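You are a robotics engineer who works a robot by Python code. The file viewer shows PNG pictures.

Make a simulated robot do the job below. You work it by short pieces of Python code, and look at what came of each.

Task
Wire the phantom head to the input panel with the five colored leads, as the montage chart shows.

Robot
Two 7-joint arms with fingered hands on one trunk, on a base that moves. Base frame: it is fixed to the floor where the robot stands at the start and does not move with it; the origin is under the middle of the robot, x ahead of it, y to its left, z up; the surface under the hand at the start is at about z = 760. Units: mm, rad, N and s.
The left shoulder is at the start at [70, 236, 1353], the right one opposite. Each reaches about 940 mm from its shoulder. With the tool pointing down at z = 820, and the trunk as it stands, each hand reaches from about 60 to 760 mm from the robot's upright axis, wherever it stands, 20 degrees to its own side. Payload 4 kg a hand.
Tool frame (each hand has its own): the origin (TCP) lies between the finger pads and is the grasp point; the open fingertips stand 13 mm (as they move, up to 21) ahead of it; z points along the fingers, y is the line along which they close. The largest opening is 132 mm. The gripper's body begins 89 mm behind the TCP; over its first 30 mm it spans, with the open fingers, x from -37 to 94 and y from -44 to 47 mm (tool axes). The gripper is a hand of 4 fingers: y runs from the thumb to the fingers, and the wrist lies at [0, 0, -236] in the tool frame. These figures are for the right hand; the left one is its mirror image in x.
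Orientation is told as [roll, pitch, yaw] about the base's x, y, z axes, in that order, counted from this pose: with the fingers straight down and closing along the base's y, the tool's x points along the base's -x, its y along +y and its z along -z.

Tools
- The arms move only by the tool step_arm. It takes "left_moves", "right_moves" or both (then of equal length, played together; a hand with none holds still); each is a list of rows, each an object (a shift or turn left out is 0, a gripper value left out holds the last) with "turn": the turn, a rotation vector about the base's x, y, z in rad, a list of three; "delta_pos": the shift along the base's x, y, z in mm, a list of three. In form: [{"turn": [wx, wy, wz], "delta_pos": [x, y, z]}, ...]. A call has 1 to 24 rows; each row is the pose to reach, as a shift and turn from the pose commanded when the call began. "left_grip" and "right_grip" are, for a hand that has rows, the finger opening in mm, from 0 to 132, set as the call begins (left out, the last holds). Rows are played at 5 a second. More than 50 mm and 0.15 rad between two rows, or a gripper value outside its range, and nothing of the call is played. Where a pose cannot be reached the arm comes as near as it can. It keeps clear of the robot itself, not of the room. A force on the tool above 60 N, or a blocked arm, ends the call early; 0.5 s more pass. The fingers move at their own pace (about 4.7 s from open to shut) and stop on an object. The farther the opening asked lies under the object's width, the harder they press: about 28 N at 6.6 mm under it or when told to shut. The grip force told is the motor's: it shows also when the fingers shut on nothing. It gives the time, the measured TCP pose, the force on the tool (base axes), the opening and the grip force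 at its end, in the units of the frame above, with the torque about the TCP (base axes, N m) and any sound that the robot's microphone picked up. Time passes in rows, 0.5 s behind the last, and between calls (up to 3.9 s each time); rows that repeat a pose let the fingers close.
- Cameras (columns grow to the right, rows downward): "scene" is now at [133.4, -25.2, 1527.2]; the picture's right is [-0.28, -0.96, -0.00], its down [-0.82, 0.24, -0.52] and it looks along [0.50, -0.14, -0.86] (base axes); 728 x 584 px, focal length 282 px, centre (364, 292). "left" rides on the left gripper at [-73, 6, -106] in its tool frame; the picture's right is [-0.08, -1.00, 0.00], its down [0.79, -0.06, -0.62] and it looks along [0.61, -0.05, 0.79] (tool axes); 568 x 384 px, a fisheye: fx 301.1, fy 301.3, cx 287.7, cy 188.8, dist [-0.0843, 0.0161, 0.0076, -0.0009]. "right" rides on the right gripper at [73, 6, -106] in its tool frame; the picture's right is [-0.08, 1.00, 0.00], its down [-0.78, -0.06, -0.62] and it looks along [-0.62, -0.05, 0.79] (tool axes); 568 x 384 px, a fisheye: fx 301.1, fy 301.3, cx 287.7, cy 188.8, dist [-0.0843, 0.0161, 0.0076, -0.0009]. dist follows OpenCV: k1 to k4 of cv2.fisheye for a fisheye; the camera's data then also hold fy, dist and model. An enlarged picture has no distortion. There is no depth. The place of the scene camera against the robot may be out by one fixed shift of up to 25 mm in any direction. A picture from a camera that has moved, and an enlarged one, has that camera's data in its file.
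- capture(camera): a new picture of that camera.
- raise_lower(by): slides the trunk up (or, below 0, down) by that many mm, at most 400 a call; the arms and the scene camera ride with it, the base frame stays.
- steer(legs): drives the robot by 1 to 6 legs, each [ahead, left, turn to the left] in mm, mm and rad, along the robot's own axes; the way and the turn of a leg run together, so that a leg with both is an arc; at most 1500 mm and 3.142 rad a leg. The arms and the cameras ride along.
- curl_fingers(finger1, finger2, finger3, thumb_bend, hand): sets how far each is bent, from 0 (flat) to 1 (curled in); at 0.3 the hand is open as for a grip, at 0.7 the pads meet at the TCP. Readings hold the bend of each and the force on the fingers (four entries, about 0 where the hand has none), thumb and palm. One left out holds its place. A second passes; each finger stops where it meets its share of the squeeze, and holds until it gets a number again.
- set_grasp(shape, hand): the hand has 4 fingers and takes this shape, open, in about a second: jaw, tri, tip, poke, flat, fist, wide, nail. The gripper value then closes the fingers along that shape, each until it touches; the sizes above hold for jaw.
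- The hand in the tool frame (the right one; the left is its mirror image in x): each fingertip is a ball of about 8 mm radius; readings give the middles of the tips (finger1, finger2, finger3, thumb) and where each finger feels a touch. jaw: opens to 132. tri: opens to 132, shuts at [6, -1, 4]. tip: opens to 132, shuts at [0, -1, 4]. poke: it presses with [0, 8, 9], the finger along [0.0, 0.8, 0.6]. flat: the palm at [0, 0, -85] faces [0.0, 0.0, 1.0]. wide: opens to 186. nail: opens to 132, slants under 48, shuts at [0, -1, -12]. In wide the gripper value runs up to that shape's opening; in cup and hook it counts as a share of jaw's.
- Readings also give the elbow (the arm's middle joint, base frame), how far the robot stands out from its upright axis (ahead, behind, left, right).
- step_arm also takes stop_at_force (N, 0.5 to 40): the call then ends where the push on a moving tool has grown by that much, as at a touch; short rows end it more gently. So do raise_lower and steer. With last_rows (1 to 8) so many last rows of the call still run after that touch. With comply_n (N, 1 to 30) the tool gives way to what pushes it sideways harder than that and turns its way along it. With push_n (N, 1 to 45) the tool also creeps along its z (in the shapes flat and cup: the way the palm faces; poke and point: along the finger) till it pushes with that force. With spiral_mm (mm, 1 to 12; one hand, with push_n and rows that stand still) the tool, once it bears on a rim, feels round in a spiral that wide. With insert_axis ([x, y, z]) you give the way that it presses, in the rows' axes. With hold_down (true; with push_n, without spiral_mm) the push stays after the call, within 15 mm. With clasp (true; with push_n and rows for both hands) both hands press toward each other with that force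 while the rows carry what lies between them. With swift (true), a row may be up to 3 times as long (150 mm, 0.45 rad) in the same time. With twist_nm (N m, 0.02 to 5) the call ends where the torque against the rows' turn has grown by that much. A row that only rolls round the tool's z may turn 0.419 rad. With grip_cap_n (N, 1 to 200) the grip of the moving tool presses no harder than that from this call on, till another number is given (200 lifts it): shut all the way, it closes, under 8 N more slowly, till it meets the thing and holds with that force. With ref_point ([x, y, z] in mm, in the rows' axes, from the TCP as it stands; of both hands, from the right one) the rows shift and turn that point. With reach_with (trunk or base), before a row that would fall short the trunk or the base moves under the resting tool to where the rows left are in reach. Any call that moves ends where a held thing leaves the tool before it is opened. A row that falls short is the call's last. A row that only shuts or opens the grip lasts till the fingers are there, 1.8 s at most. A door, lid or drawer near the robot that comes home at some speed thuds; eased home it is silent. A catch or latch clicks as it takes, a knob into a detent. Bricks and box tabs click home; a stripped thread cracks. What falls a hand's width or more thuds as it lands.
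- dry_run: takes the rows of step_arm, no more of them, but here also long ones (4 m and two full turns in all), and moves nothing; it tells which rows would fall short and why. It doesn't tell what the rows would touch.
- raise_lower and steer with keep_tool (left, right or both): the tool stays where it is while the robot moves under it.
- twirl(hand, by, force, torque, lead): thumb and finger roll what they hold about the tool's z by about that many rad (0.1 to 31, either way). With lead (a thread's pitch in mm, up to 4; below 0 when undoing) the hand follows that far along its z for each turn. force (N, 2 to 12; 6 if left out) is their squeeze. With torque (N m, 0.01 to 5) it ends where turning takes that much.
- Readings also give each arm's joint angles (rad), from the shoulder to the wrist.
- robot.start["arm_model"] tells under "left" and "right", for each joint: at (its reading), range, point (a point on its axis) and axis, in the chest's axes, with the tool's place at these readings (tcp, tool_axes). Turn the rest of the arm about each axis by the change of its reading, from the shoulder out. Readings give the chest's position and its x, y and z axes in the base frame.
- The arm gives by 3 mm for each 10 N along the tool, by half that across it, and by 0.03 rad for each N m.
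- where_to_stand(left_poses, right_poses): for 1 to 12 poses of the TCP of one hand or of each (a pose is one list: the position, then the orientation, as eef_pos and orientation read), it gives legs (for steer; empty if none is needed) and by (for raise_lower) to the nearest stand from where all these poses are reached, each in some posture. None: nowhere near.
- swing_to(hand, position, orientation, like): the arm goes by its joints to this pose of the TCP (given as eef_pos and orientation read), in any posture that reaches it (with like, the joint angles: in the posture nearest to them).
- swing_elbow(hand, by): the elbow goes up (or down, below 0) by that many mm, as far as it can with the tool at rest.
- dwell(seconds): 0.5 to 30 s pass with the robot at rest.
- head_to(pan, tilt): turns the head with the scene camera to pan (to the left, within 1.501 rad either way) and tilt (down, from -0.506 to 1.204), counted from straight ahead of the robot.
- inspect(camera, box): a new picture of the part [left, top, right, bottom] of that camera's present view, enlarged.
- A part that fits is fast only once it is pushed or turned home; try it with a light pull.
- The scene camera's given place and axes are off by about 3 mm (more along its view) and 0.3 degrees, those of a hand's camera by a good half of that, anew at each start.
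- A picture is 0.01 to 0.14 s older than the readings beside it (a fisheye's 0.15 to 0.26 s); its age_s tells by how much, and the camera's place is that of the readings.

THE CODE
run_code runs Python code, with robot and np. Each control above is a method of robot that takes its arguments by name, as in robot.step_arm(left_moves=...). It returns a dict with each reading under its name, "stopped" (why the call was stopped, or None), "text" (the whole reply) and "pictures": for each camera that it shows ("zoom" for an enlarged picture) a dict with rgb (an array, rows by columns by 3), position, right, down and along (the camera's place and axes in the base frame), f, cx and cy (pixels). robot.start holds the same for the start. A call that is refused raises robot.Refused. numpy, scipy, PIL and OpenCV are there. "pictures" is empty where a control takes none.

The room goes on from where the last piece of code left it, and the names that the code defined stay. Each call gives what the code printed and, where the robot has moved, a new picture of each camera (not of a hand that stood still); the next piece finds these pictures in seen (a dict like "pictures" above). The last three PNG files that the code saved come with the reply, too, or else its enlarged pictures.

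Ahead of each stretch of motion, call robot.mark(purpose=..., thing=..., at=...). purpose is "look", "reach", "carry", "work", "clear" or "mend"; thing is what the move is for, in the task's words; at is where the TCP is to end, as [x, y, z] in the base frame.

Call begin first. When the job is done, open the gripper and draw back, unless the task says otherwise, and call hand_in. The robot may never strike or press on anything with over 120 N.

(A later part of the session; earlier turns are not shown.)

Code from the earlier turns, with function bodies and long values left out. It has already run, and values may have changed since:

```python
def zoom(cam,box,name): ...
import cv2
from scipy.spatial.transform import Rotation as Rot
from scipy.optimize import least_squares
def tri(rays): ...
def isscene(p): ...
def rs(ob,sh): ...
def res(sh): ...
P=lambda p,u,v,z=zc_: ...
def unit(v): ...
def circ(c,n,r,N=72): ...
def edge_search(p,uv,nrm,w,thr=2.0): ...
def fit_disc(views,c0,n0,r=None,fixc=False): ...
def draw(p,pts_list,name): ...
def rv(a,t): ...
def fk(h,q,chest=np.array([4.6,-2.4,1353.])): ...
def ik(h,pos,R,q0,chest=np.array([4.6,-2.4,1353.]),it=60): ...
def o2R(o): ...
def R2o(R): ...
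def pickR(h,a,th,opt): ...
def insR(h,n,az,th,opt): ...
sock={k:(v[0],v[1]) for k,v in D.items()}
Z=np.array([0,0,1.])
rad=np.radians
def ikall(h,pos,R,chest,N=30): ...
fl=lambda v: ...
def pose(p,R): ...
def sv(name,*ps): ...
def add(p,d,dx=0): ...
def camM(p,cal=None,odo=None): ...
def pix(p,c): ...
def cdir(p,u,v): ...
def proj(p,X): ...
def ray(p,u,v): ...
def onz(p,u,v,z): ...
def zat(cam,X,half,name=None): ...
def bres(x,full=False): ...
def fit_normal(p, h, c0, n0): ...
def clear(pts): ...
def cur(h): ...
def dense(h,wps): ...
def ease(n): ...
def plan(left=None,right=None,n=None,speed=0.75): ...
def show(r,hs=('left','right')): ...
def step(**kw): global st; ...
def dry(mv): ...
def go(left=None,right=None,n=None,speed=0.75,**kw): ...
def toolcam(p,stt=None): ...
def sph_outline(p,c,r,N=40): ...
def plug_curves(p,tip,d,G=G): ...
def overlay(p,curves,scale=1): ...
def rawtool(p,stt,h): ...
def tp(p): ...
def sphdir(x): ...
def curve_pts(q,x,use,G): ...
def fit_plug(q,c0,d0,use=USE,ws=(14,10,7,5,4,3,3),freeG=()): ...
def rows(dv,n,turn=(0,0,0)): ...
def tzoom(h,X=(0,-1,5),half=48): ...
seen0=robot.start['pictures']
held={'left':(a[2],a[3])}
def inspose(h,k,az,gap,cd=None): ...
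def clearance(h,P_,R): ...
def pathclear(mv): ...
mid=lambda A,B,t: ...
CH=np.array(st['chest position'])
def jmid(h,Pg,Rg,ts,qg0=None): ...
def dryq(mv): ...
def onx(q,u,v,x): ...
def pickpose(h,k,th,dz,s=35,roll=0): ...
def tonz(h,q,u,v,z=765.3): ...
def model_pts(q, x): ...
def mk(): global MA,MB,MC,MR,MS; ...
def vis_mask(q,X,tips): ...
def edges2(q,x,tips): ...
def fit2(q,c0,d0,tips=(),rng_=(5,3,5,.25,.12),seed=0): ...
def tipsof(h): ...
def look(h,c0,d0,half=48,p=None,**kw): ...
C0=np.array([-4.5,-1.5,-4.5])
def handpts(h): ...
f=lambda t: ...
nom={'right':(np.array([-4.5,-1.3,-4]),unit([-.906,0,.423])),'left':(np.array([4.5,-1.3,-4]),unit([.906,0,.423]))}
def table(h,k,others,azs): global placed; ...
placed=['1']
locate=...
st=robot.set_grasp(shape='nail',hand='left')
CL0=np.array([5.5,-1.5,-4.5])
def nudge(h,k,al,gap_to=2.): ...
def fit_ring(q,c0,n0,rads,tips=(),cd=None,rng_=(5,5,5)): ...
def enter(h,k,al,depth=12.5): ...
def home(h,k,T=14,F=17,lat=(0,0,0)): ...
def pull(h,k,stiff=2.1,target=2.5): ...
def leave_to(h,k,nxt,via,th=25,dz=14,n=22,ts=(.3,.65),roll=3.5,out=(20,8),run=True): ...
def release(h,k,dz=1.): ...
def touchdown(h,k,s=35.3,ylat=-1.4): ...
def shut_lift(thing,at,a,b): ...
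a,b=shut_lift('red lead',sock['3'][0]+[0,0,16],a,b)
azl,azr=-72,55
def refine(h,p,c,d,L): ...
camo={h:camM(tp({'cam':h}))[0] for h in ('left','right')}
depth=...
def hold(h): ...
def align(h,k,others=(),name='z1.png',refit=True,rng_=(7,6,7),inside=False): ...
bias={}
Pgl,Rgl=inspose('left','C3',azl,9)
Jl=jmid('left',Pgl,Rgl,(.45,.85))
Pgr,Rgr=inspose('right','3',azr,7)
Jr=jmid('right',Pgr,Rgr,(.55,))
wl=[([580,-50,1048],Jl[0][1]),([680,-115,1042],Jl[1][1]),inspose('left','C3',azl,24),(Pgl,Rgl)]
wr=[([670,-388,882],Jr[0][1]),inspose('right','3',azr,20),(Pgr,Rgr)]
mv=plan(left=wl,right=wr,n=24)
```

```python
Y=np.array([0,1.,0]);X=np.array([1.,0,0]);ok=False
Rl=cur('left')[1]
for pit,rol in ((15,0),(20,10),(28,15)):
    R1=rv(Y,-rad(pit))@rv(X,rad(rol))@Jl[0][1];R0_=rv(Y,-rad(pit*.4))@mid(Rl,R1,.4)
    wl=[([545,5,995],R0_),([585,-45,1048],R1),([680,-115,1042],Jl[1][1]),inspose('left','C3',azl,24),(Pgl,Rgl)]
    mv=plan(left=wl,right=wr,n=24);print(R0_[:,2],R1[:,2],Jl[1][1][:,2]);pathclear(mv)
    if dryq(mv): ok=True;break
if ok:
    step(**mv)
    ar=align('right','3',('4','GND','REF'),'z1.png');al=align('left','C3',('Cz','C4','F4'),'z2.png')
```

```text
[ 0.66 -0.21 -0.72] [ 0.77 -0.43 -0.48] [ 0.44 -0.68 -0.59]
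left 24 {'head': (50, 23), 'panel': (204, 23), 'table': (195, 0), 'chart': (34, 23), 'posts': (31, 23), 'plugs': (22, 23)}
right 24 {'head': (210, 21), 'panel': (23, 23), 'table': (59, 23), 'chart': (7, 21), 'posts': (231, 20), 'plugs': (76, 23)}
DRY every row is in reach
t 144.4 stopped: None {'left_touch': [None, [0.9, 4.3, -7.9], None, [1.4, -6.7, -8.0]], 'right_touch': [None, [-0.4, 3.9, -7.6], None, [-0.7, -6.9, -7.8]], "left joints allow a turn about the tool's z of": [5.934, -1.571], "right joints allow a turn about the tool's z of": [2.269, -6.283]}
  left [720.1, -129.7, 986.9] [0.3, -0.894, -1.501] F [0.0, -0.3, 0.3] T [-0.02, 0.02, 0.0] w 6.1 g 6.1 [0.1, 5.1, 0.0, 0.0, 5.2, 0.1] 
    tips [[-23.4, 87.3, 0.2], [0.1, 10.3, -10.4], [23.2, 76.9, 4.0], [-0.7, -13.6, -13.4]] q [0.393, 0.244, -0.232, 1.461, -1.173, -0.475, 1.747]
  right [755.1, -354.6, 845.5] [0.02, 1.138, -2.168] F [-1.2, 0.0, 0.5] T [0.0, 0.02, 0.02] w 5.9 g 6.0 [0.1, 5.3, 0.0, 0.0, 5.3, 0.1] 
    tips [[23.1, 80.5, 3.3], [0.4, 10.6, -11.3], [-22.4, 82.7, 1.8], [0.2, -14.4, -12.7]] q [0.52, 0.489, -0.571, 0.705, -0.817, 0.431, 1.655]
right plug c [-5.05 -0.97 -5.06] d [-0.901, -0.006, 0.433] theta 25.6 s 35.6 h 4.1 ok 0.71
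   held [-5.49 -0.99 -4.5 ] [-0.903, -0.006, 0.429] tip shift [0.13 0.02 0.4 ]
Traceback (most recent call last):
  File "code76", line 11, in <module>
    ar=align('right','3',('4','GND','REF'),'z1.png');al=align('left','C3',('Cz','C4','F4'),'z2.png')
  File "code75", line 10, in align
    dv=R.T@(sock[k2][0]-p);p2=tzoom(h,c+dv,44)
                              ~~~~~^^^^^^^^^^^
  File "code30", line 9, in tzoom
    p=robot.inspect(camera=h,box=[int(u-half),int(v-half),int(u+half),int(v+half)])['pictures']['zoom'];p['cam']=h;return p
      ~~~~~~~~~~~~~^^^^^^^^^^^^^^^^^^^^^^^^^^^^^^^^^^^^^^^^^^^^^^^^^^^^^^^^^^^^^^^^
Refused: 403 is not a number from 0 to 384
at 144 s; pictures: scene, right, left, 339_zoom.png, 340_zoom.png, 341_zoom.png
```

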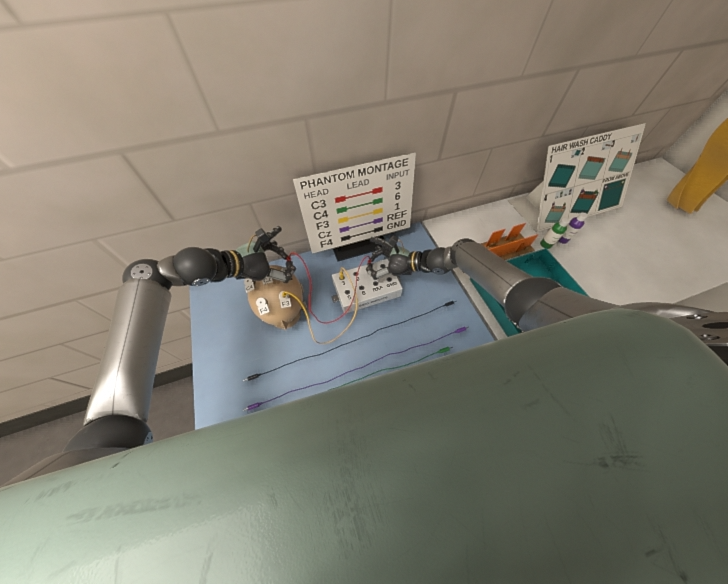

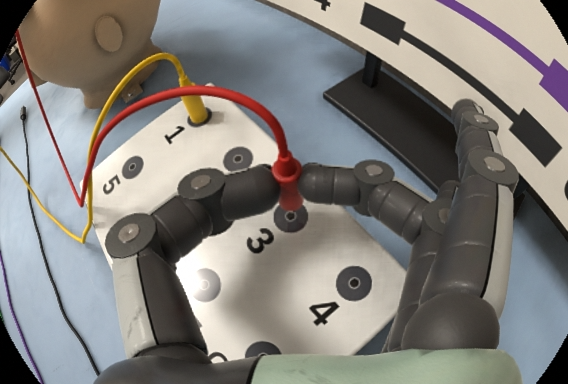

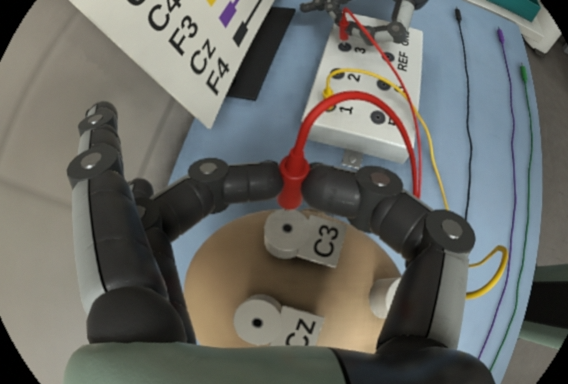

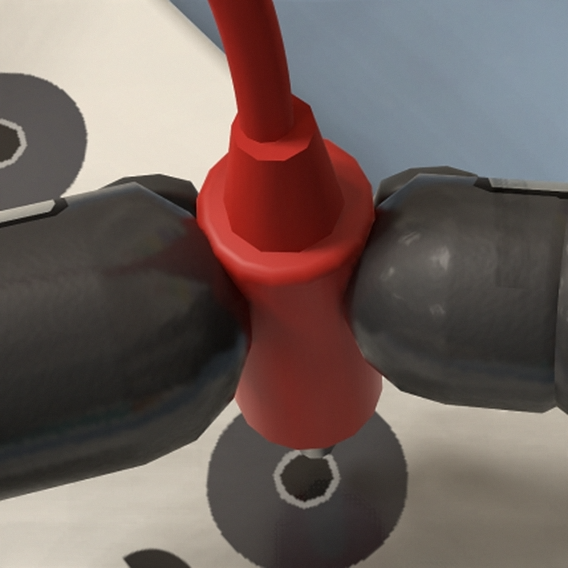

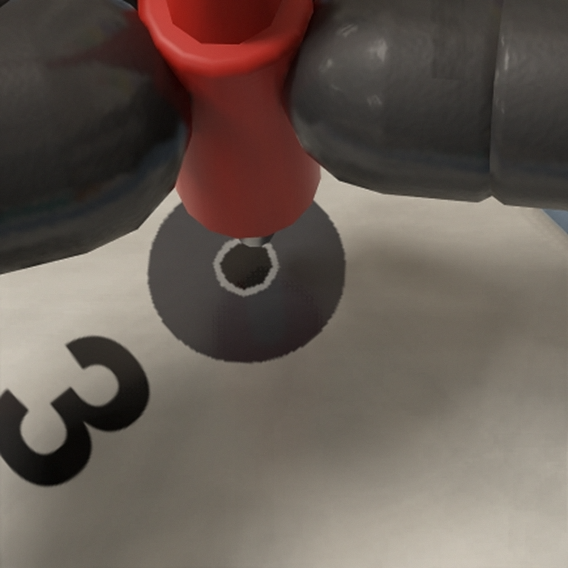

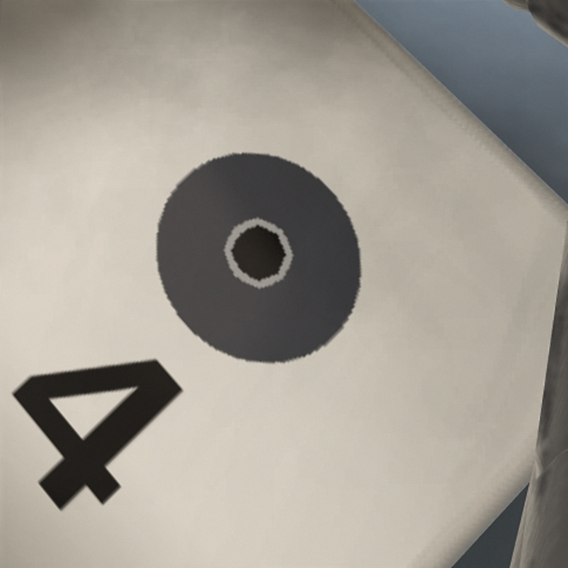

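```python
def tzoom(h,X=(0,-1,5),half=48):
    b=dict(seen0[h]);b['cam']=h;u,v=proj(tp(b),np.array(X,float))[0];u=np.clip(u,half,568-half);v=np.clip(v,half,384-half)
    p=robot.inspect(camera=h,box=[int(u-half),int(v-half),int(u+half),int(v+half)])['pictures']['zoom'];p['cam']=h;return p
ar=align('right','3',('4','2','REF'),'z1.png',refit=False);al=align('left','C3',('Cz',),'z2.png')
for a_ in (-72,-78,-84): print(a_,clearance('left',*inspose('left','C3',a_,-14.5)))
def nudge_rows(h,k,al,gap_to=2.5,daz=0,m=3):
    lat,gap,ax=al;n=sock[k][1];dz=gap-gap_to;P_,R=cur(h);tipv=R@(held[h][0]+held[h][1]*28.5);out=[]
    tv=n*rad(daz)+(ax if np.linalg.norm(ax)>.02 else 0)
    for u in ease(m)[0] if m>3 else (.45,.85,1):
        Q=Rot.from_rotvec(tv*u).as_matrix();out.append({'delta_pos':fl(lat*u-n*dz*u**1.5+tipv-Q@tipv),'turn':fl(tv*u)})
    return {h+'_moves':out}
mv={**nudge_rows('right','3',ar,m=4),**nudge_rows('left','C3',al,3,-9,m=4)}
if dryq(mv):
    robot.mark(purpose='carry',thing='red lead, plugs for C3 and input 3',at=fl(inspose('right','3',azr,-14.5)[0]))
    step(**mv)
    ar=align('right','3',('4','2','REF'),'z1.png');al=align('left','C3',('Cz',),'z2.png')
```

```text
right 3 lateral [-1.46  0.06  0.  ] gap 5.2 tilt [-0.007, 0.008, 0.0] inliers 76 88 depths [156.63 157.59 157.11 157.15] socket seen at [-1.7   3.1  -0.85]
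left plug c [ 6.45 -1.69 -3.67] d [0.922, -0.003, 0.387] theta 22.7 s 37.2 h 5.2 ok 0.74
   held [ 5.31 -1.58 -5.15] [0.917, -0.006, 0.4] tip shift [-0.08  0.25  0.08]
left C3 lateral [-2.35  4.69  1.18] gap 10.6 tilt [-0.001, 0.01, 0.003] inliers 63 106 depths [163.59 160.2 ] socket seen at [-2.44  2.89  1.79]
-72 {'head': np.float64(27.502139620708576), 'panel': np.float64(190.21119020152946), 'table': np.float64(191.54575772506007), 'chart': np.float64(32.82103932679547), 'posts': np.float64(8.562902702193774), 'plugs': np.float64(8.345517251546948)}
-78 {'head': np.float64(27.178696545525504), 'panel': np.float64(191.2941504990224), 'table': np.float64(189.29182082621844), 'chart': np.float64(31.199944031333757), 'posts': np.float64(8.667163084751863), 'plugs': np.float64(11.912373893047327)}
-84 {'head': np.float64(26.880071150140225), 'panel': np.float64(192.3698509332933), 'table': np.float64(186.86841678373253), 'chart': np.float64(29.352012613249485), 'posts': np.float64(8.861712003568535), 'plugs': np.float64(16.833135155879994)}
DRY every row is in reach
t 146.3 stopped: None {'left_touch': [None, [0.4, 4.7, -8.0], None, [1.1, -6.7, -7.9]], 'right_touch': [None, [-0.7, 4.3, -8.5], None, [-1.1, -7.8, -8.2]], "left joints allow a turn about the tool's z of": [5.934, -1.396], "right joints allow a turn about the tool's z of": [1.92, -6.283]}
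  left [717.1, -122.2, 979.6] [0.225, -0.875, -1.587] F [-0.2, -0.1, 0.9] T [0.03, 0.01, 0.0] w 6.1 g 6.3 [0.0, 5.2, 0.1, 0.1, 5.2, 0.1] 
    tips [[-23.4, 87.3, 0.2], [0.1, 10.3, -10.4], [23.2, 76.9, 4.0], [-0.7, -13.6, -13.4]] q [0.527, 0.297, -0.323, 1.29, -1.278, -0.342, 1.723]
  right [754.8, -355.6, 843.3] [0.022, 1.138, -2.168] F [-0.4, 0.1, -0.5] T [-0.02, -0.03, 0.0] w 5.8 g 6.1 [0.0, 5.4, 0.1, 0.0, 5.4, 0.1] 
    tips [[23.1, 80.5, 3.3], [0.4, 10.6, -11.3], [-22.4, 82.7, 1.8], [0.2, -14.4, -12.7]] q [0.525, 0.485, -0.578, 0.689, -0.815, 0.44, 1.648]
right plug c [-6.43 -1.09 -3.1 ] d [-0.914, -0.004, 0.405] theta 23.9 s 37.5 h 5.5 ok 0.72
   held [-5.38 -1.01 -4.42] [-0.91, -0.004, 0.415] tip shift [-0.06  0.03 -0.29]
right 3 lateral [-0.26 -0.55  0.  ] gap 2.0 tilt [0.007, 0.002, -0.0] inliers 74 85 depths [153.48 154.5  153.99 154.15] socket seen at [-0.93  1.23  0.2 ]
left plug c [ 6.53 -1.69 -3.53] d [0.924, -0.002, 0.383] theta 22.5 s 37.3 h 5.3 ok 0.8
   held [ 5.3  -1.57 -5.14] [0.917, -0.004, 0.4] tip shift [-0.01  0.05  0.01]
left C3 lateral [ 0.01 -0.52 -0.15] gap 2.1 tilt [-0.005, 0.007, 0.002] inliers 46 71 depths [155.36 155.31] socket seen at [-2.96  3.36  1.52]
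at 146 s; pictures: scene, left, z1.png, z2.png
```

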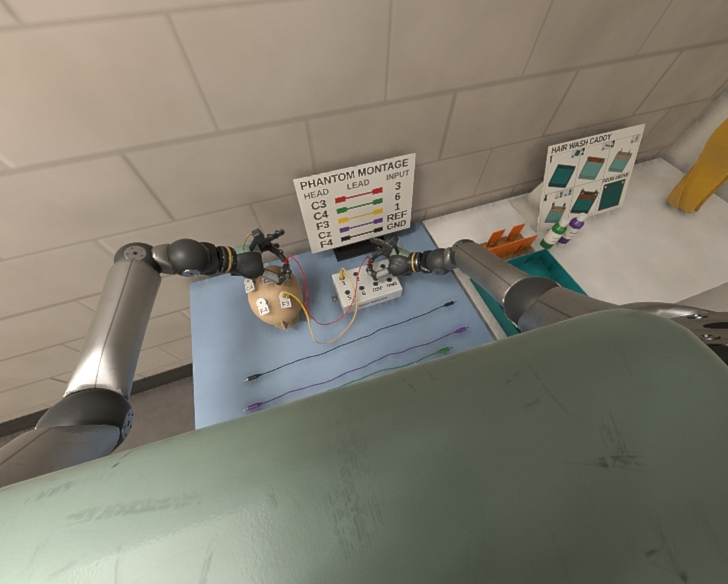

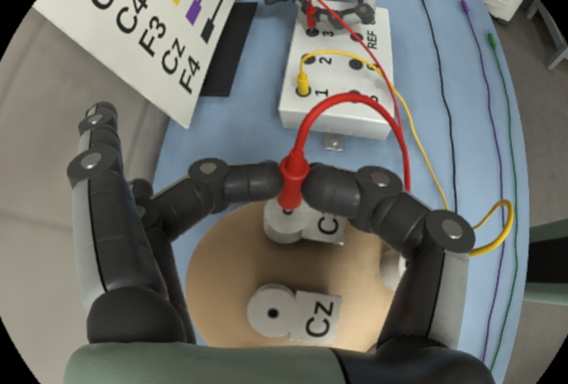

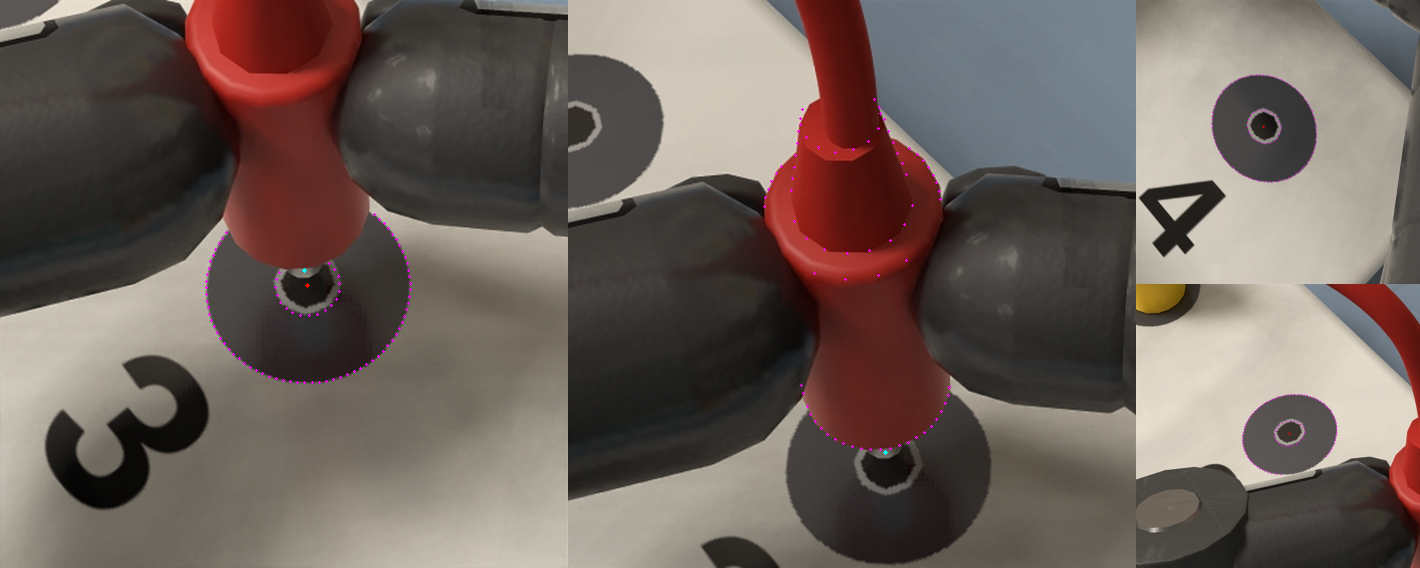

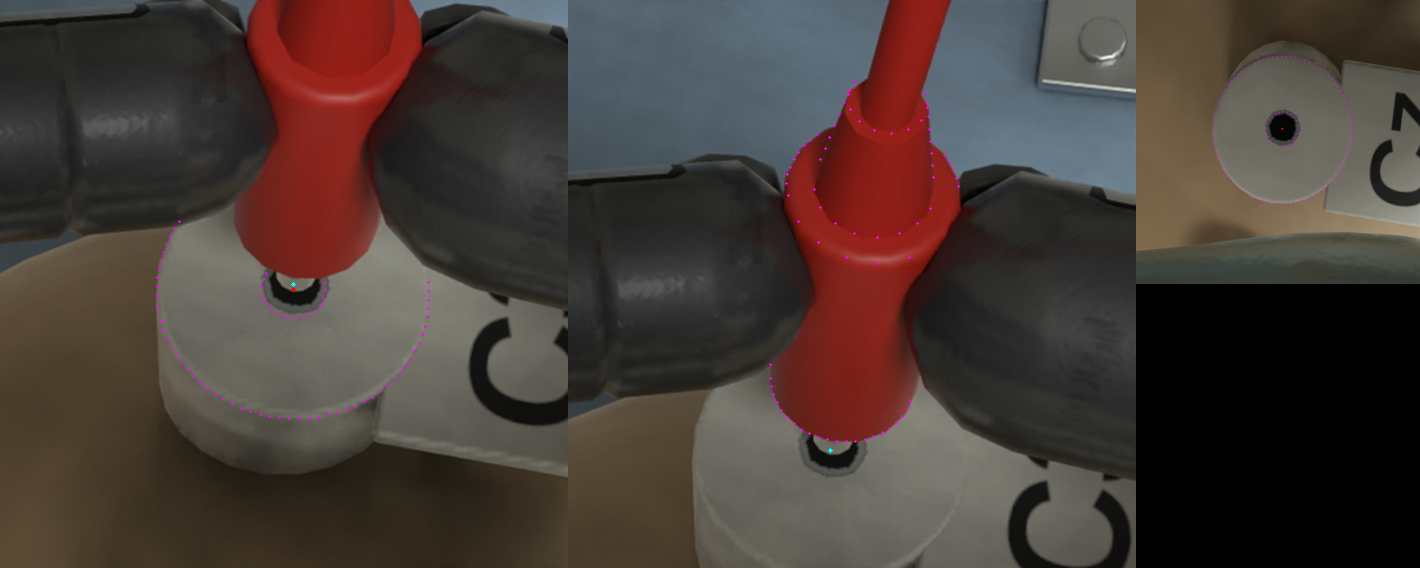

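```python
robot.mark(purpose='work',thing='red lead, plug into C3',at=fl(cur('left')[0]-sock['C3'][1]*16.5))
enter('left','C3',(np.array([-.15,-.85,-.25]),al[1],al[2]))
al=align('left','C3',('Cz',),'z2.png')
ar=align('right','3',('4','2','REF'),'z1.png',refit=False)
if np.linalg.norm(ar[0])<1.5 and ar[1]>.5:
    robot.mark(purpose='work',thing='red lead, plug into input 3',at=fl(cur('right')[0]-Z*16.5))
    enter('right','3',ar)
    ar=align('right','3',('4','2','REF'),'z1.png')
```

```text
t 149.0 stopped: stopped in row 11 (left hand): the force on the tool changed by as much as was asked; the commanded pose now lies on the row's line, as far along as the tool got {'left_touch': [None, [1.9, 3.5, -5.5], None, [4.3, -7.5, -6.0]], 'right_touch': [None, [-1.0, 4.2, -7.2], None, [-0.6, -6.8, -9.2]], "left joints allow a turn about the tool's z of": [5.76, -1.396], 'stopped in row 11 (left hand)': "the force on the tool changed by as much as was asked; the commanded pose now lies on the row's line, as far along as the tool got"}
  left [718.4, -118.9, 968.4] [0.224, -0.875, -1.587] F [-1.0, -0.1, 0.8] T [0.01, 0.02, 0.01] w 6.0 g 13.9 [0.0, 10.4, 0.0, 0.0, 11.6, 0.0] 
    tips [[-23.4, 87.3, 0.2], [0.1, 10.3, -10.4], [23.2, 76.9, 4.0], [-0.7, -13.6, -13.4]] q [0.545, 0.332, -0.394, 1.267, -1.225, -0.283, 1.723]
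left plug c [ 6.08 -1.83 -4.  ] d [0.93, -0.021, 0.366] theta 21.5 s 36.6 h 5.2 ok 0.73
   held [ 5.23 -1.74 -5.1 ] [0.927, -0.022, 0.375] tip shift [ 0.21 -0.68 -0.66]
left C3 lateral [ 0.19 -0.26 -0.06] gap -7.9 tilt [-0.027, -0.015, -0.007] inliers 43 47 depths [145.35 145.83] socket seen at [-3.12  4.6   0.21]
right 3 lateral [-0.45 -0.22  0.  ] gap 2.9 tilt [0.006, 0.001, -0.0] inliers 74 85 depths [154.42 155.5  154.77 155.15] socket seen at [-1.33  1.77 -0.63]
t 151.8 stopped: stopped in row 12 (right hand): the force on the tool changed by as much as was asked; the commanded pose now lies on the row's line, as far along as the tool got {'left_touch': [None, [-0.2, 3.8, -7.8], None, [1.4, -6.8, -7.7]], 'right_touch': [None, [-2.5, 3.3, -6.2], None, [-2.5, -6.7, -6.5]], "right joints allow a turn about the tool's z of": [1.745, -6.283], 'stopped in row 12 (right hand)': "the force on the tool changed by as much as was asked; the commanded pose now lies on the row's line, as far along as the tool got"}
  right [753.8, -354.9, 832.2] [0.017, 1.137, -2.169] F [-0.1, -0.3, -1.2] T [0.06, 0.01, 0.0] w 5.0 g 13.6 [0.0, 10.9, 0.1, 0.0, 11.4, 0.1] 
    tips [[22.9, 78.8, 4.1], [0.4, 10.6, -11.3], [-22.4, 82.7, 1.8], [0.0, -13.5, -12.2]] q [0.565, 0.459, -0.627, 0.59, -0.81, 0.496, 1.621]
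right plug c [-4.86 -1.15 -5.06] d [-0.9, -0.01, 0.436] theta 25.8 s 35.4 h 4.1 ok 0.76
   held [-5.36 -1.18 -4.41] [-0.903, -0.009, 0.43] tip shift [ 0.23 -0.32  0.43]
right 3 lateral [-0.12 -0.16  0.  ] gap -8.9 tilt [-0.01, 0.005, 0.0] inliers 42 42 depths [143.57 145.04 144.13 144.63] socket seen at [-1.82  2.9   0.04]
at 152 s; pictures: scene, right, left, z2.png, z1.png
```

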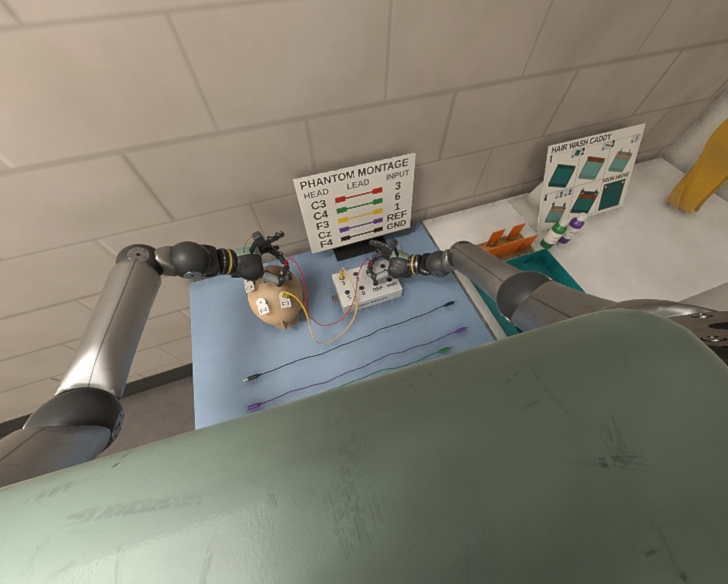

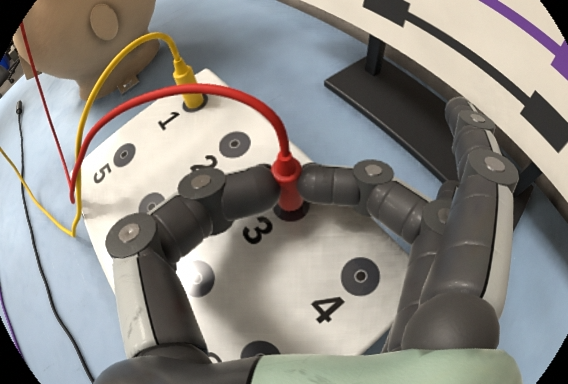

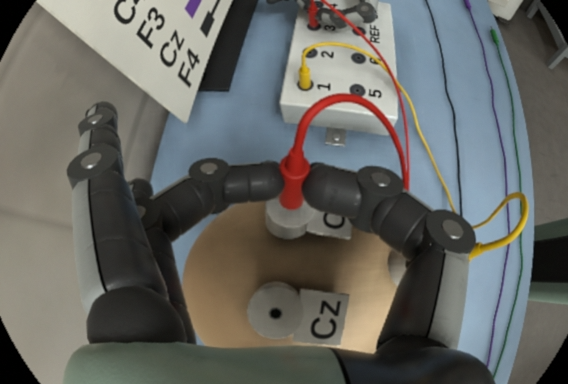

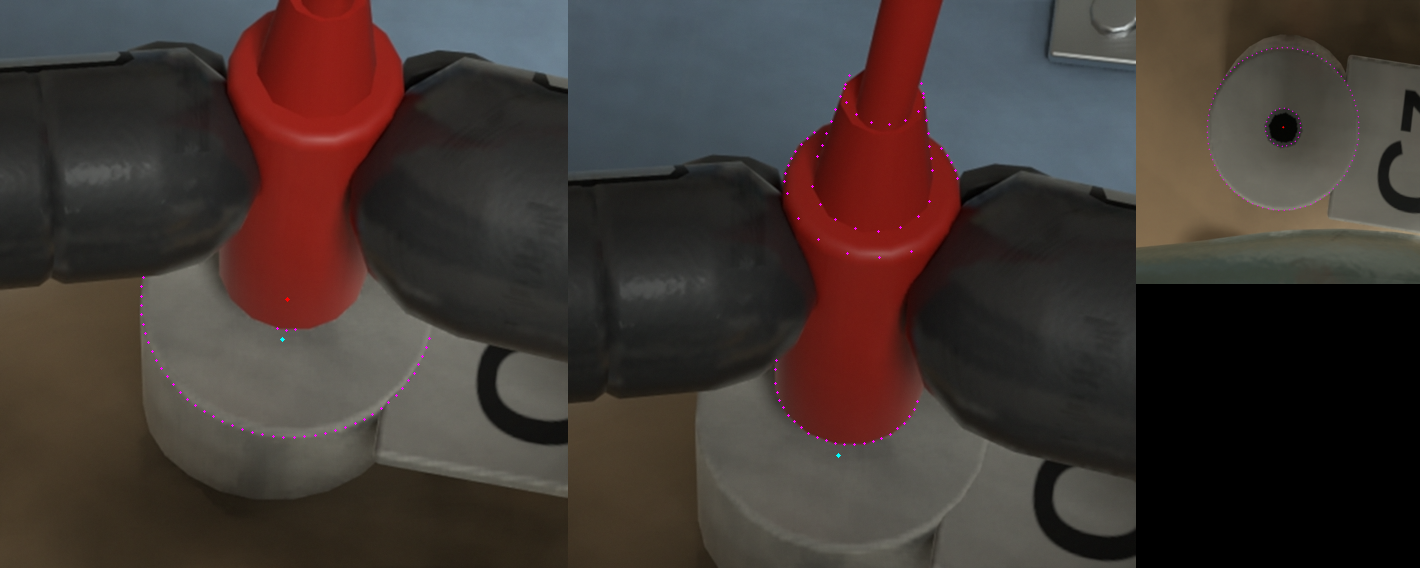

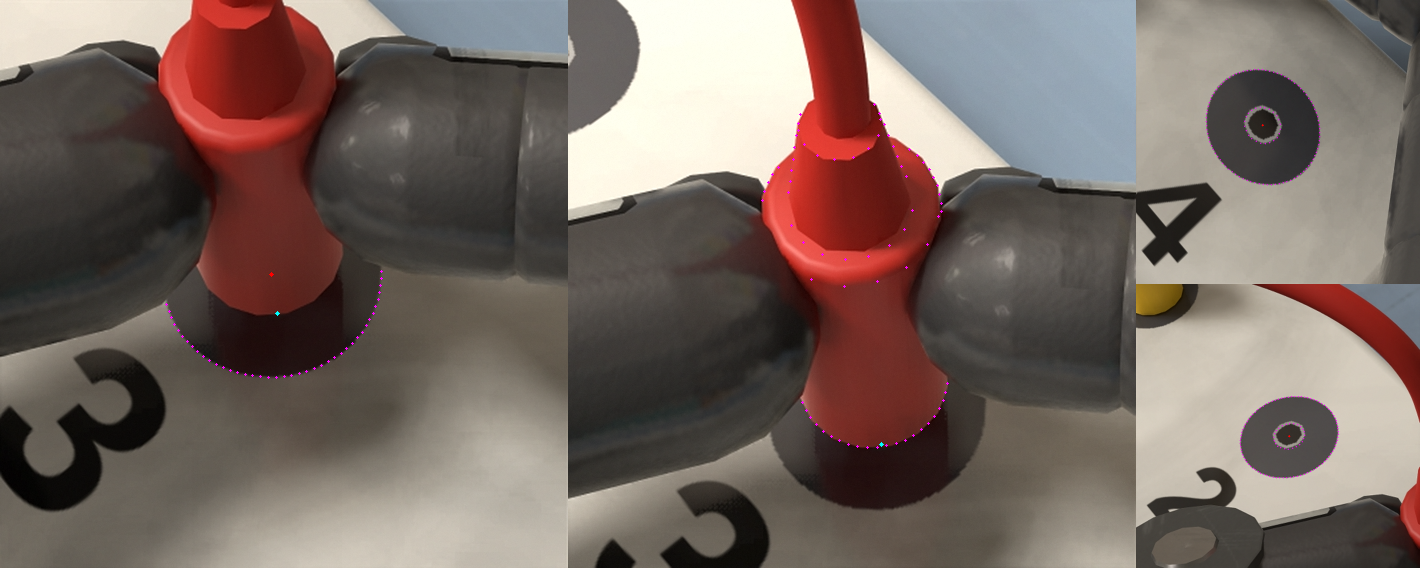

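```python
def seat(h,k,al,thing,T=14.5):
    n=sock[k][1];robot.mark(purpose='work',thing=thing,at=fl(cur(h)[0]-n*5.5))
    lat=np.cross(al[2],n)*20;lat=lat*min(1,.9/(np.linalg.norm(lat)+1e-9))
    home(h,k,T=T,lat=lat);heard=st.get('heard');p1=tzoom(h,CL0 if h=='left' else C0)
    if not heard or 'snap' not in heard: print('NO SNAP');return False,p1,p1
    F=pull(h,k,stiff=1.9,target=3.)
    if F>-1.8:
        step(**{h+'_moves':rows(n*(F+3.2)/1.7,1)});F=np.array(st[h+'_force'])@n;print('axial',F)
    return F<-1.8,p1,tzoom(h,CL0 if h=='left' else C0)
okr,p1,p2=seat('right','3',ar,'red lead, plug into input 3');sv('z1.png',p1,p2)
if okr:
    robot.mark(purpose='clear',thing='red lead, plug in input 3',at=fl(cur('right')[0]));release('right','3',1.5)
    okl,p3,p4=seat('left','C3',al,'red lead, plug into C3');sv('z2.png',p3,p4)
```

```text
t 154.9 stopped: stopped in row 12 (right hand): the force on the tool changed by as much as was asked; the commanded pose now lies on the row's line, as far along as the tool got {'left_touch': [None, [0.5, 3.9, -7.1], None, [2.3, -7.3, -7.1]], 'right_touch': [None, [-3.9, 3.4, -5.8], None, [-4.0, -7.7, -4.8]], "right joints allow a turn about the tool's z of": [1.571, -6.283], 'heard': 'snap', 'stopped in row 12 (right hand)': "the force on the tool changed by as much as was asked; the commanded pose now lies on the row's line, as far along as the tool got"}
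  right [754.1, -354.9, 825.8] [0.016, 1.139, -2.171] F [-1.7, 0.0, 2.0] T [0.01, 0.02, -0.02] w 4.8 g 22.2 [0.0, 17.6, 0.0, 0.1, 19.4, 0.0] 
    tips [[22.6, 76.8, 3.3], [0.4, 10.6, -11.3], [-22.6, 87.4, 0.4], [0.0, -13.5, -12.2]] q [0.599, 0.436, -0.663, 0.51, -0.808, 0.539, 1.602]
axial force 2.0
t 155.8 stopped: None {'left_touch': [None, [-0.6, 4.2, -7.4], None, [3.7, -7.4, -7.2]], 'right_touch': [None, [-1.6, 4.1, -6.4], None, [-1.9, -7.1, -7.2]], "right joints allow a turn about the tool's z of": [1.571, -6.283]}
  right [753.7, -354.8, 826.2] [0.019, 1.138, -2.169] F [-0.3, -0.9, -1.8] T [-0.01, -0.02, -0.02] w 4.7 g 14.4 [0.0, 10.3, 0.0, 0.1, 9.9, 0.1] 
    tips [[23.3, 76.9, 3.9], [0.4, 10.6, -11.3], [-22.6, 87.4, 0.4], [0.2, -13.6, -12.6]] q [0.588, 0.442, -0.649, 0.529, -0.81, 0.525, 1.602]
axial force 2.0 -> -1.8 over 2.6315789473684212
at 156 s; pictures: scene, right, z1.png
```

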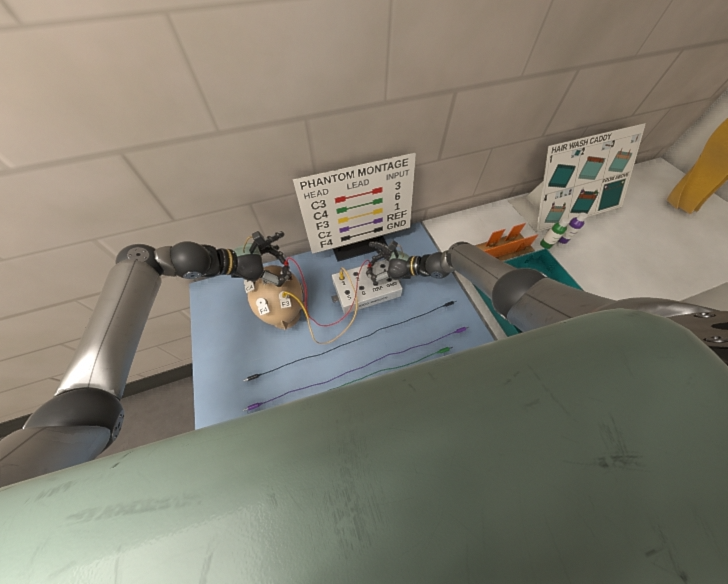

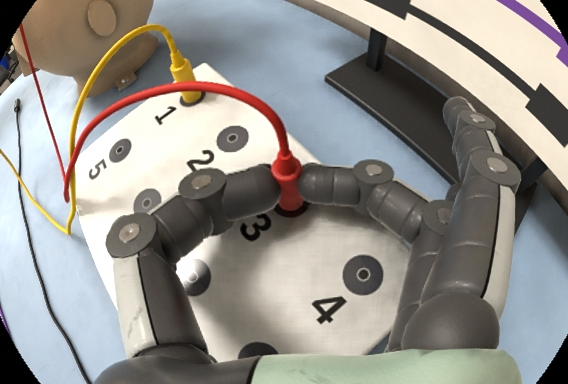

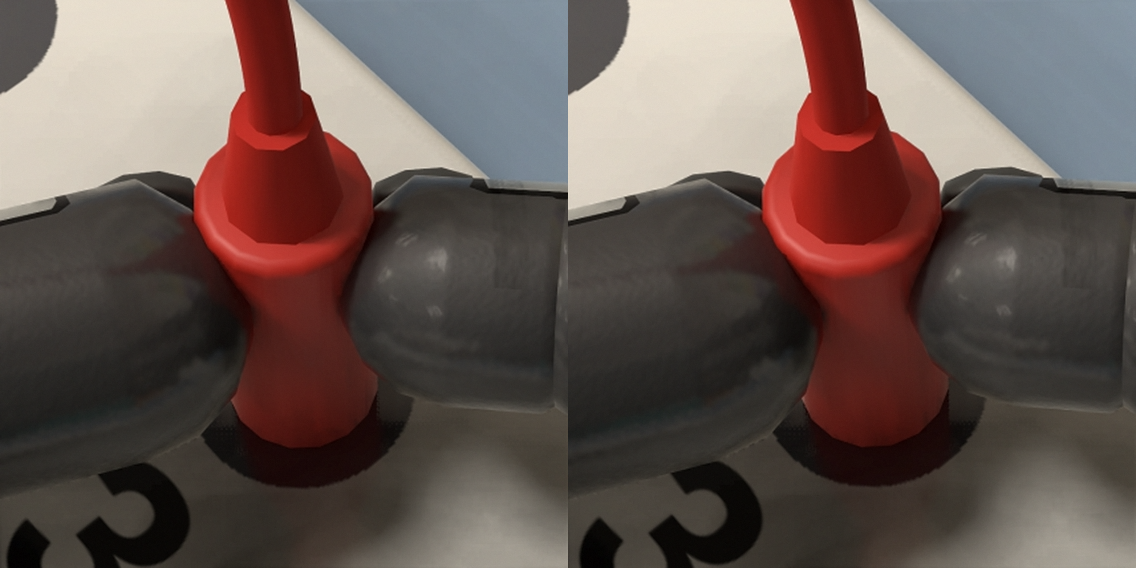

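```python
def seat(h,k,al,thing,T=14.5):
    n=sock[k][1];robot.mark(purpose='work',thing=thing,at=fl(cur(h)[0]-n*5.5))
    lat=np.cross(al[2],n)*20;lat=lat*min(1,.9/(np.linalg.norm(lat)+1e-9))
    home(h,k,T=T,lat=lat);heard=st.get('heard');p1=tzoom(h,CL0 if h=='left' else C0)
    if not heard or 'snap' not in heard: print('NO SNAP');return False,p1,p1
    F=pull(h,k,stiff=1.8,target=3.5)
    if F>-1.5:
        step(**{h+'_moves':rows(n*(F+3.2)/1.6,1)});F=np.array(st[h+'_force'])@n;print('axial',F)
    return F<=-1.5,p1,tzoom(h,CL0 if h=='left' else C0)
placed.append('3')
robot.mark(purpose='clear',thing='red lead, plug in input 3',at=fl(cur('right')[0]));release('right','3',1.)
okl,p3,p4=seat('left','C3',al,'red lead, plug into C3');sv('z2.png',p3,p4)
sv('z1.png',zat('scene',[560,-200,780],130))
```

```text
t 157.6 stopped: None {'left_mean force': [-0.87, -0.57, 0.86], 'left_touch': [None, [-0.3, 3.9, -8.0], None, [2.4, -6.8, -7.0]], 'right_mean force': [-0.52, 0.03, -0.08], "right joints allow a turn about the tool's z of": [1.571, -6.283]}
  right [754.6, -354.1, 826.8] [0.019, 1.14, -2.167] F [-0.2, 0.1, -0.4] T [0.01, 0.01, -0.02] w 19.4 g 0.0 [0.0, 0.0, 0.0, 0.1, 0.0, 0.0] 
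    tips [[22.8, 101.6, -11.6], [0.1, 18.0, -11.5], [-23.4, 102.0, -11.7], [0.3, -19.0, -12.6]] q [0.585, 0.442, -0.646, 0.534, -0.81, 0.524, 1.6]
t 160.4 stopped: None {'left_touch': [None, [2.9, 4.1, -4.9], None, [4.2, -7.1, -5.4]], "left joints allow a turn about the tool's z of": [5.76, -1.571], 'heard': 'snap'}
  left [718.8, -117.9, 962.1] [0.235, -0.884, -1.596] F [-5.2, -3.9, 15.8] T [0.07, 0.07, 0.07] w 4.4 g 21.9 [0.1, 18.5, 0.1, 0.0, 23.0, 0.0] 
    tips [[-23.4, 78.0, 4.1], [0.1, 10.3, -10.4], [23.2, 76.9, 4.0], [-0.7, -13.6, -13.4]] q [0.546, 0.332, -0.4, 1.23, -1.211, -0.264, 1.688]
axial force 16.63188738251034
t 162.2 stopped: None {'left_touch': [None, [2.0, 4.1, -4.9], None, [4.0, -6.8, -4.7]], "left joints allow a turn about the tool's z of": [5.76, -1.396]}
  left [719.3, -117.5, 962.8] [0.225, -0.876, -1.584] F [0.4, 2.1, -5.1] T [-0.03, 0.01, 0.02] w 3.8 g 21.9 [0.1, 12.9, 0.0, 0.0, 14.2, 0.0] 
    tips [[-22.9, 77.4, 4.0], [0.6, 8.9, -10.1], [22.8, 75.6, 3.9], [-0.7, -13.6, -13.4]] q [0.541, 0.333, -0.396, 1.255, -1.218, -0.278, 1.709]
axial force 16.63188738251034 -> -5.500043785440748 over 11.18438187917241
at 162 s; pictures: scene, right, left, z2.png, z1.png
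```

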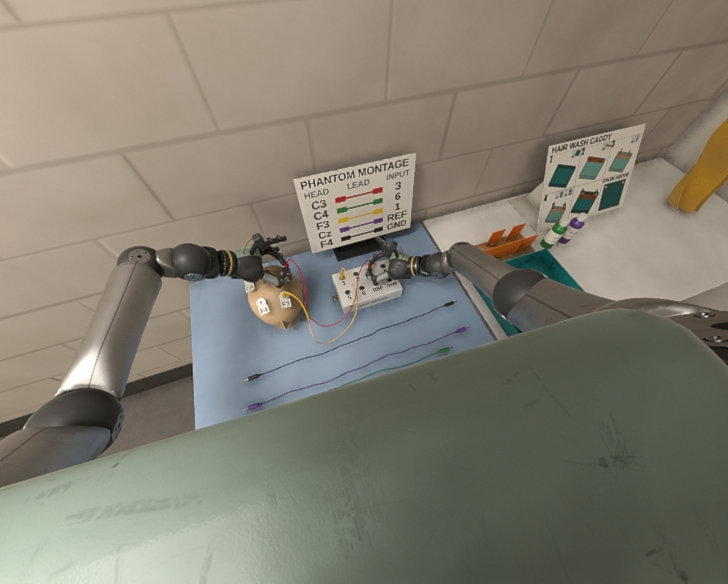

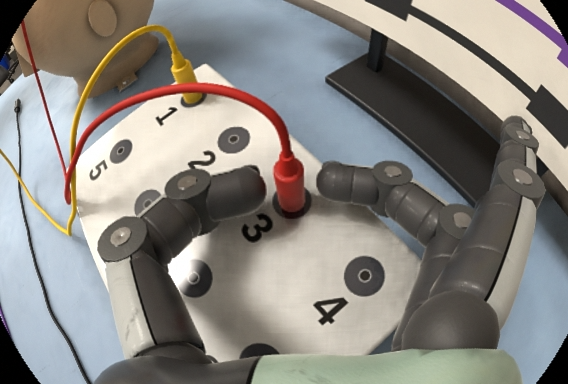

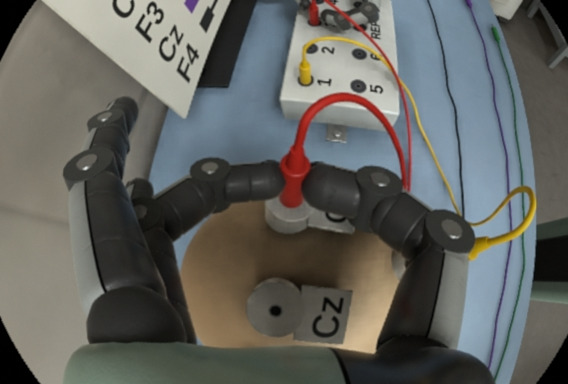

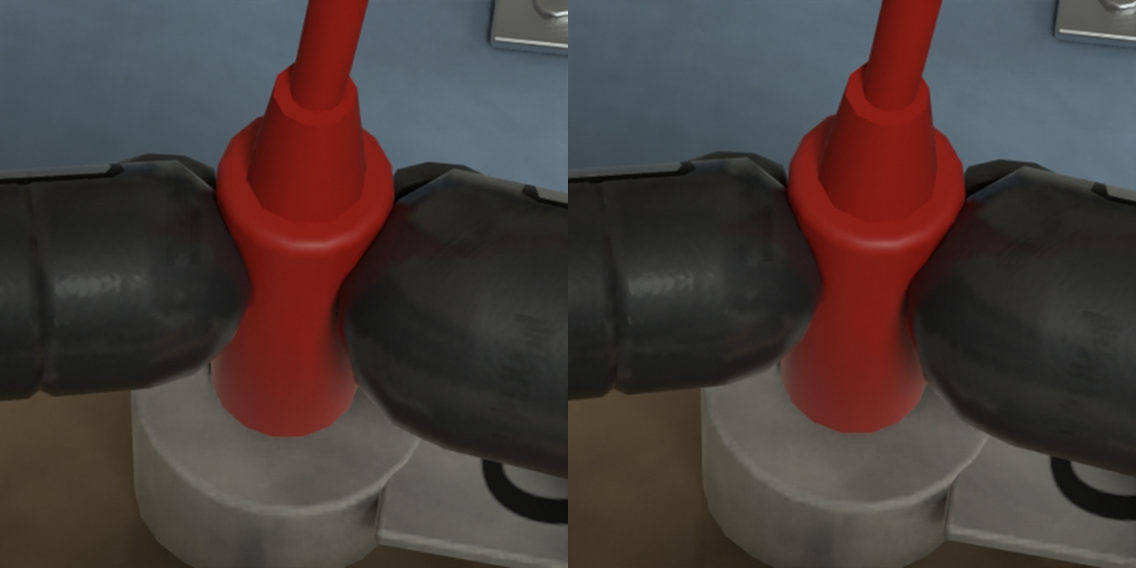

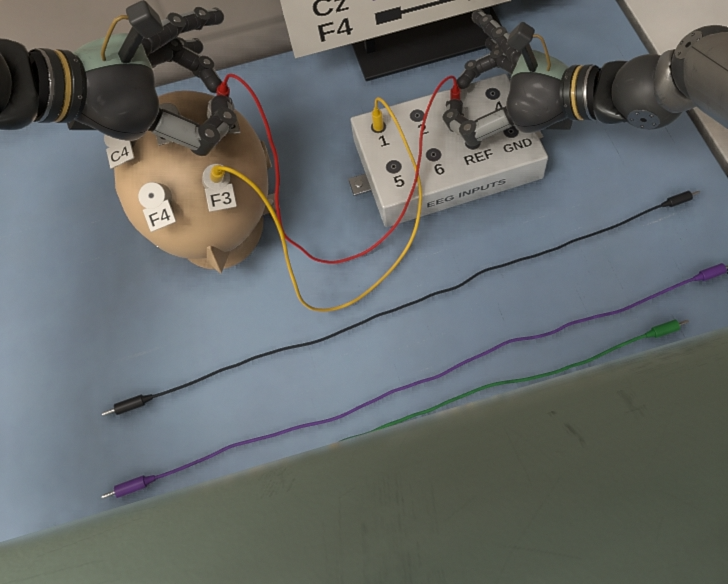

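```python
placed.append('C3')
P_,R=cur('right')
for k in ('REF','6'):
  for az in (-42,-35,-20):
    Pg,Rg=inspose('right',k,az,-14.5,nom['right'])
    print(k,az,end=' ');dryq({'right_moves':[{'delta_pos':fl(Pg-P_+[0,0,40]),'turn':fl(Rot.from_matrix(Rg@R.T).as_rotvec())},{'delta_pos':fl(Pg-P_),'turn':fl(Rot.from_matrix(Rg@R.T).as_rotvec())}]})
wl,okl=leave_to('left','C3','pL',[[680,-20,1020],[500,50,900]],ts=(.22,.68),out=(18,14),n=24)
wr,okr=leave_to('right','3','pR',[[700,-440,862],[560,-540,835]],ts=(.25,.68),n=24)
```

```text
REF -42 DRY every row is in reach
REF -35 DRY every row is in reach
REF -20 DRY every row is in reach
6 -42 DRY every row is in reach
6 -35 DRY every row is in reach
6 -20 DRY every row is in reach
left goal q [ 0.05  0.47 -0.99  1.7   0.3  -1.69  0.76] 0.0 0.31 [ 210.33  222.68 1093.43]
left 24 {'head': (29, 0), 'panel': (201, 0), 'table': (2, 23), 'chart': (34, 0), 'posts': (13, 0), 'plugs': (1, 0)}
DRY left hand would fall short: row 17, 18, 19, 20, 21, 22, 23, 24 (row 17: joint 5, 7 at its end (1 is at the shoulder); short by 8.0 mm and 0.035 rad; another posture of the arm reaches the last pose; with reach_with the robot looks for a place from which the ro
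right goal q [-0.26  0.5  -0.22  1.66  0.12 -1.35  0.19] 0.0 0.66 [ 128.73 -542.09 1108.53]
right 24 {'head': (214, 0), 'panel': (5, 0), 'table': (2, 23), 'chart': (12, 0), 'posts': (243, 0), 'plugs': (-2, 0)}
DRY every row is in reach
at 162 s; pictures: scene
```

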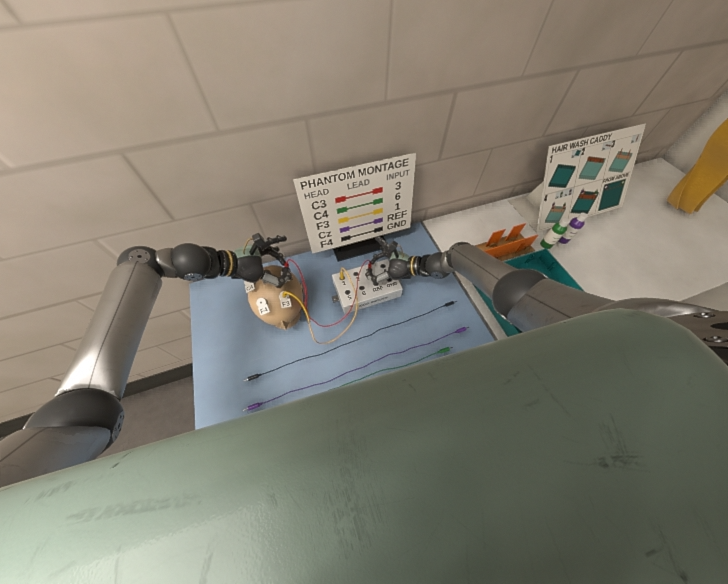

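```python
def viaq(h,q): return fk(h,np.array(q,float),CH)[:2]
ok=False
for qv in ([-.1,.35,-.3,2.0,-.1,-.55,1.1],[-.15,.35,-.3,2.0,.2,-.6,.9],[-.2,.3,-.3,2.0,.4,-.7,.7]):
    R1=viaq('left',qv)[1];R2=viaq('left',[-.15,.4,-.6,1.95,.3,-1.35,.6])[1]
    w=[wl[0],([690,-35,1010],mid(wl[0][1],R1,.3)),([600,40,985],R1),([490,55,870],R2),wl[-1]]
    print(R1[:,2],R2[:,2]);mv=plan(left=w,right=wr,n=24);pathclear(mv)
    if dryq(mv): ok=True;break
if ok:
    robot.mark(purpose='clear',thing='red lead, plug in C3',at=fl(w[1][0]));release('left','C3',2.7)
    robot.mark(purpose='reach',thing='purple lead, both plugs',at=fl(wr[-1][0]-[0,0,15]));go(left=w,right=wr,n=24)
    sv('z1.png',locate('left','pL'),locate('right','pR'))
```

```text
[ 0.89 -0.31 -0.33] [ 0.36  0.08 -0.93]
left 24 {'head': (31, 0), 'panel': (204, 0), 'table': (2, 23), 'chart': (34, 0), 'posts': (16, 0), 'plugs': (3, 0)}
right 24 {'head': (214, 0), 'panel': (5, 0), 'table': (2, 23), 'chart': (12, 0), 'posts': (243, 0), 'plugs': (-2, 0)}
DRY every row is in reach
t 163.3 stopped: None {'left_mean force': [-0.64, 0.68, -0.02], 'right_mean force': [-0.1, -0.13, -0.04], "left joints allow a turn about the tool's z of": [5.76, -1.396]}
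  left [719.5, -118.8, 963.0] [0.228, -0.876, -1.589] F [0.3, -0.3, -0.3] T [0.03, -0.01, 0.0] w 17.9 g 0.1 [0.1, 0.1, 0.0, 0.0, 0.0, 0.1] 
    tips [[-22.9, 86.7, -0.7], [-0.2, 18.9, -11.0], [23.1, 86.4, -1.5], [0.1, -21.3, -11.9]] q [0.543, 0.332, -0.398, 1.25, -1.215, -0.276, 1.703]
t 169.3 stopped: None {"left joints allow a turn about the tool's z of": [4.887, -2.967], "right joints allow a turn about the tool's z of": [4.363, -5.585]}
  left [435.9, 61.9, 775.8] [0.067, 0.432, -1.464] F [-0.3, -0.3, -0.7] T [0.01, 0.02, -0.03] w 19.5 g 0.1 [0.0, 0.0, 0.0, 0.0, 0.0, 0.0] 
    tips [[-23.2, 102.9, -11.8], [-0.2, 18.9, -11.0], [23.0, 101.9, -12.1], [0.2, -19.0, -12.1]] q [0.012, 0.475, -0.918, 1.724, 0.119, -1.688, 0.895]
  right [480.1, -577.2, 774.6] [0.067, -0.439, -1.536] F [0.3, 0.1, 0.8] T [0.0, 0.02, 0.0] w 19.4 g 0.0 [0.1, 0.0, 0.1, 0.0, 0.0, 0.1] 
    tips [[22.8, 101.6, -11.6], [0.1, 18.0, -11.5], [-23.4, 102.0, -11.7], [0.3, -19.0, -12.6]] q [0.002, 0.785, -0.531, 1.613, -0.888, -1.239, 1.405]
left pL centre [435.04  61.98 767.56] dir [-0.08  1.   -0.01] ok 0.84 -> [434.9   63.28 765.3 ] moved [ 0.46 -0.59  0.1 ]
right pR centre [ 479.99 -575.96  766.06] dir [ 0.07 -1.   -0.02] ok 0.8 -> [ 480.02 -576.41  765.3 ] moved [0.45 3.84 0.22]
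at 169 s; pictures: scene, right, left, z1.png
```

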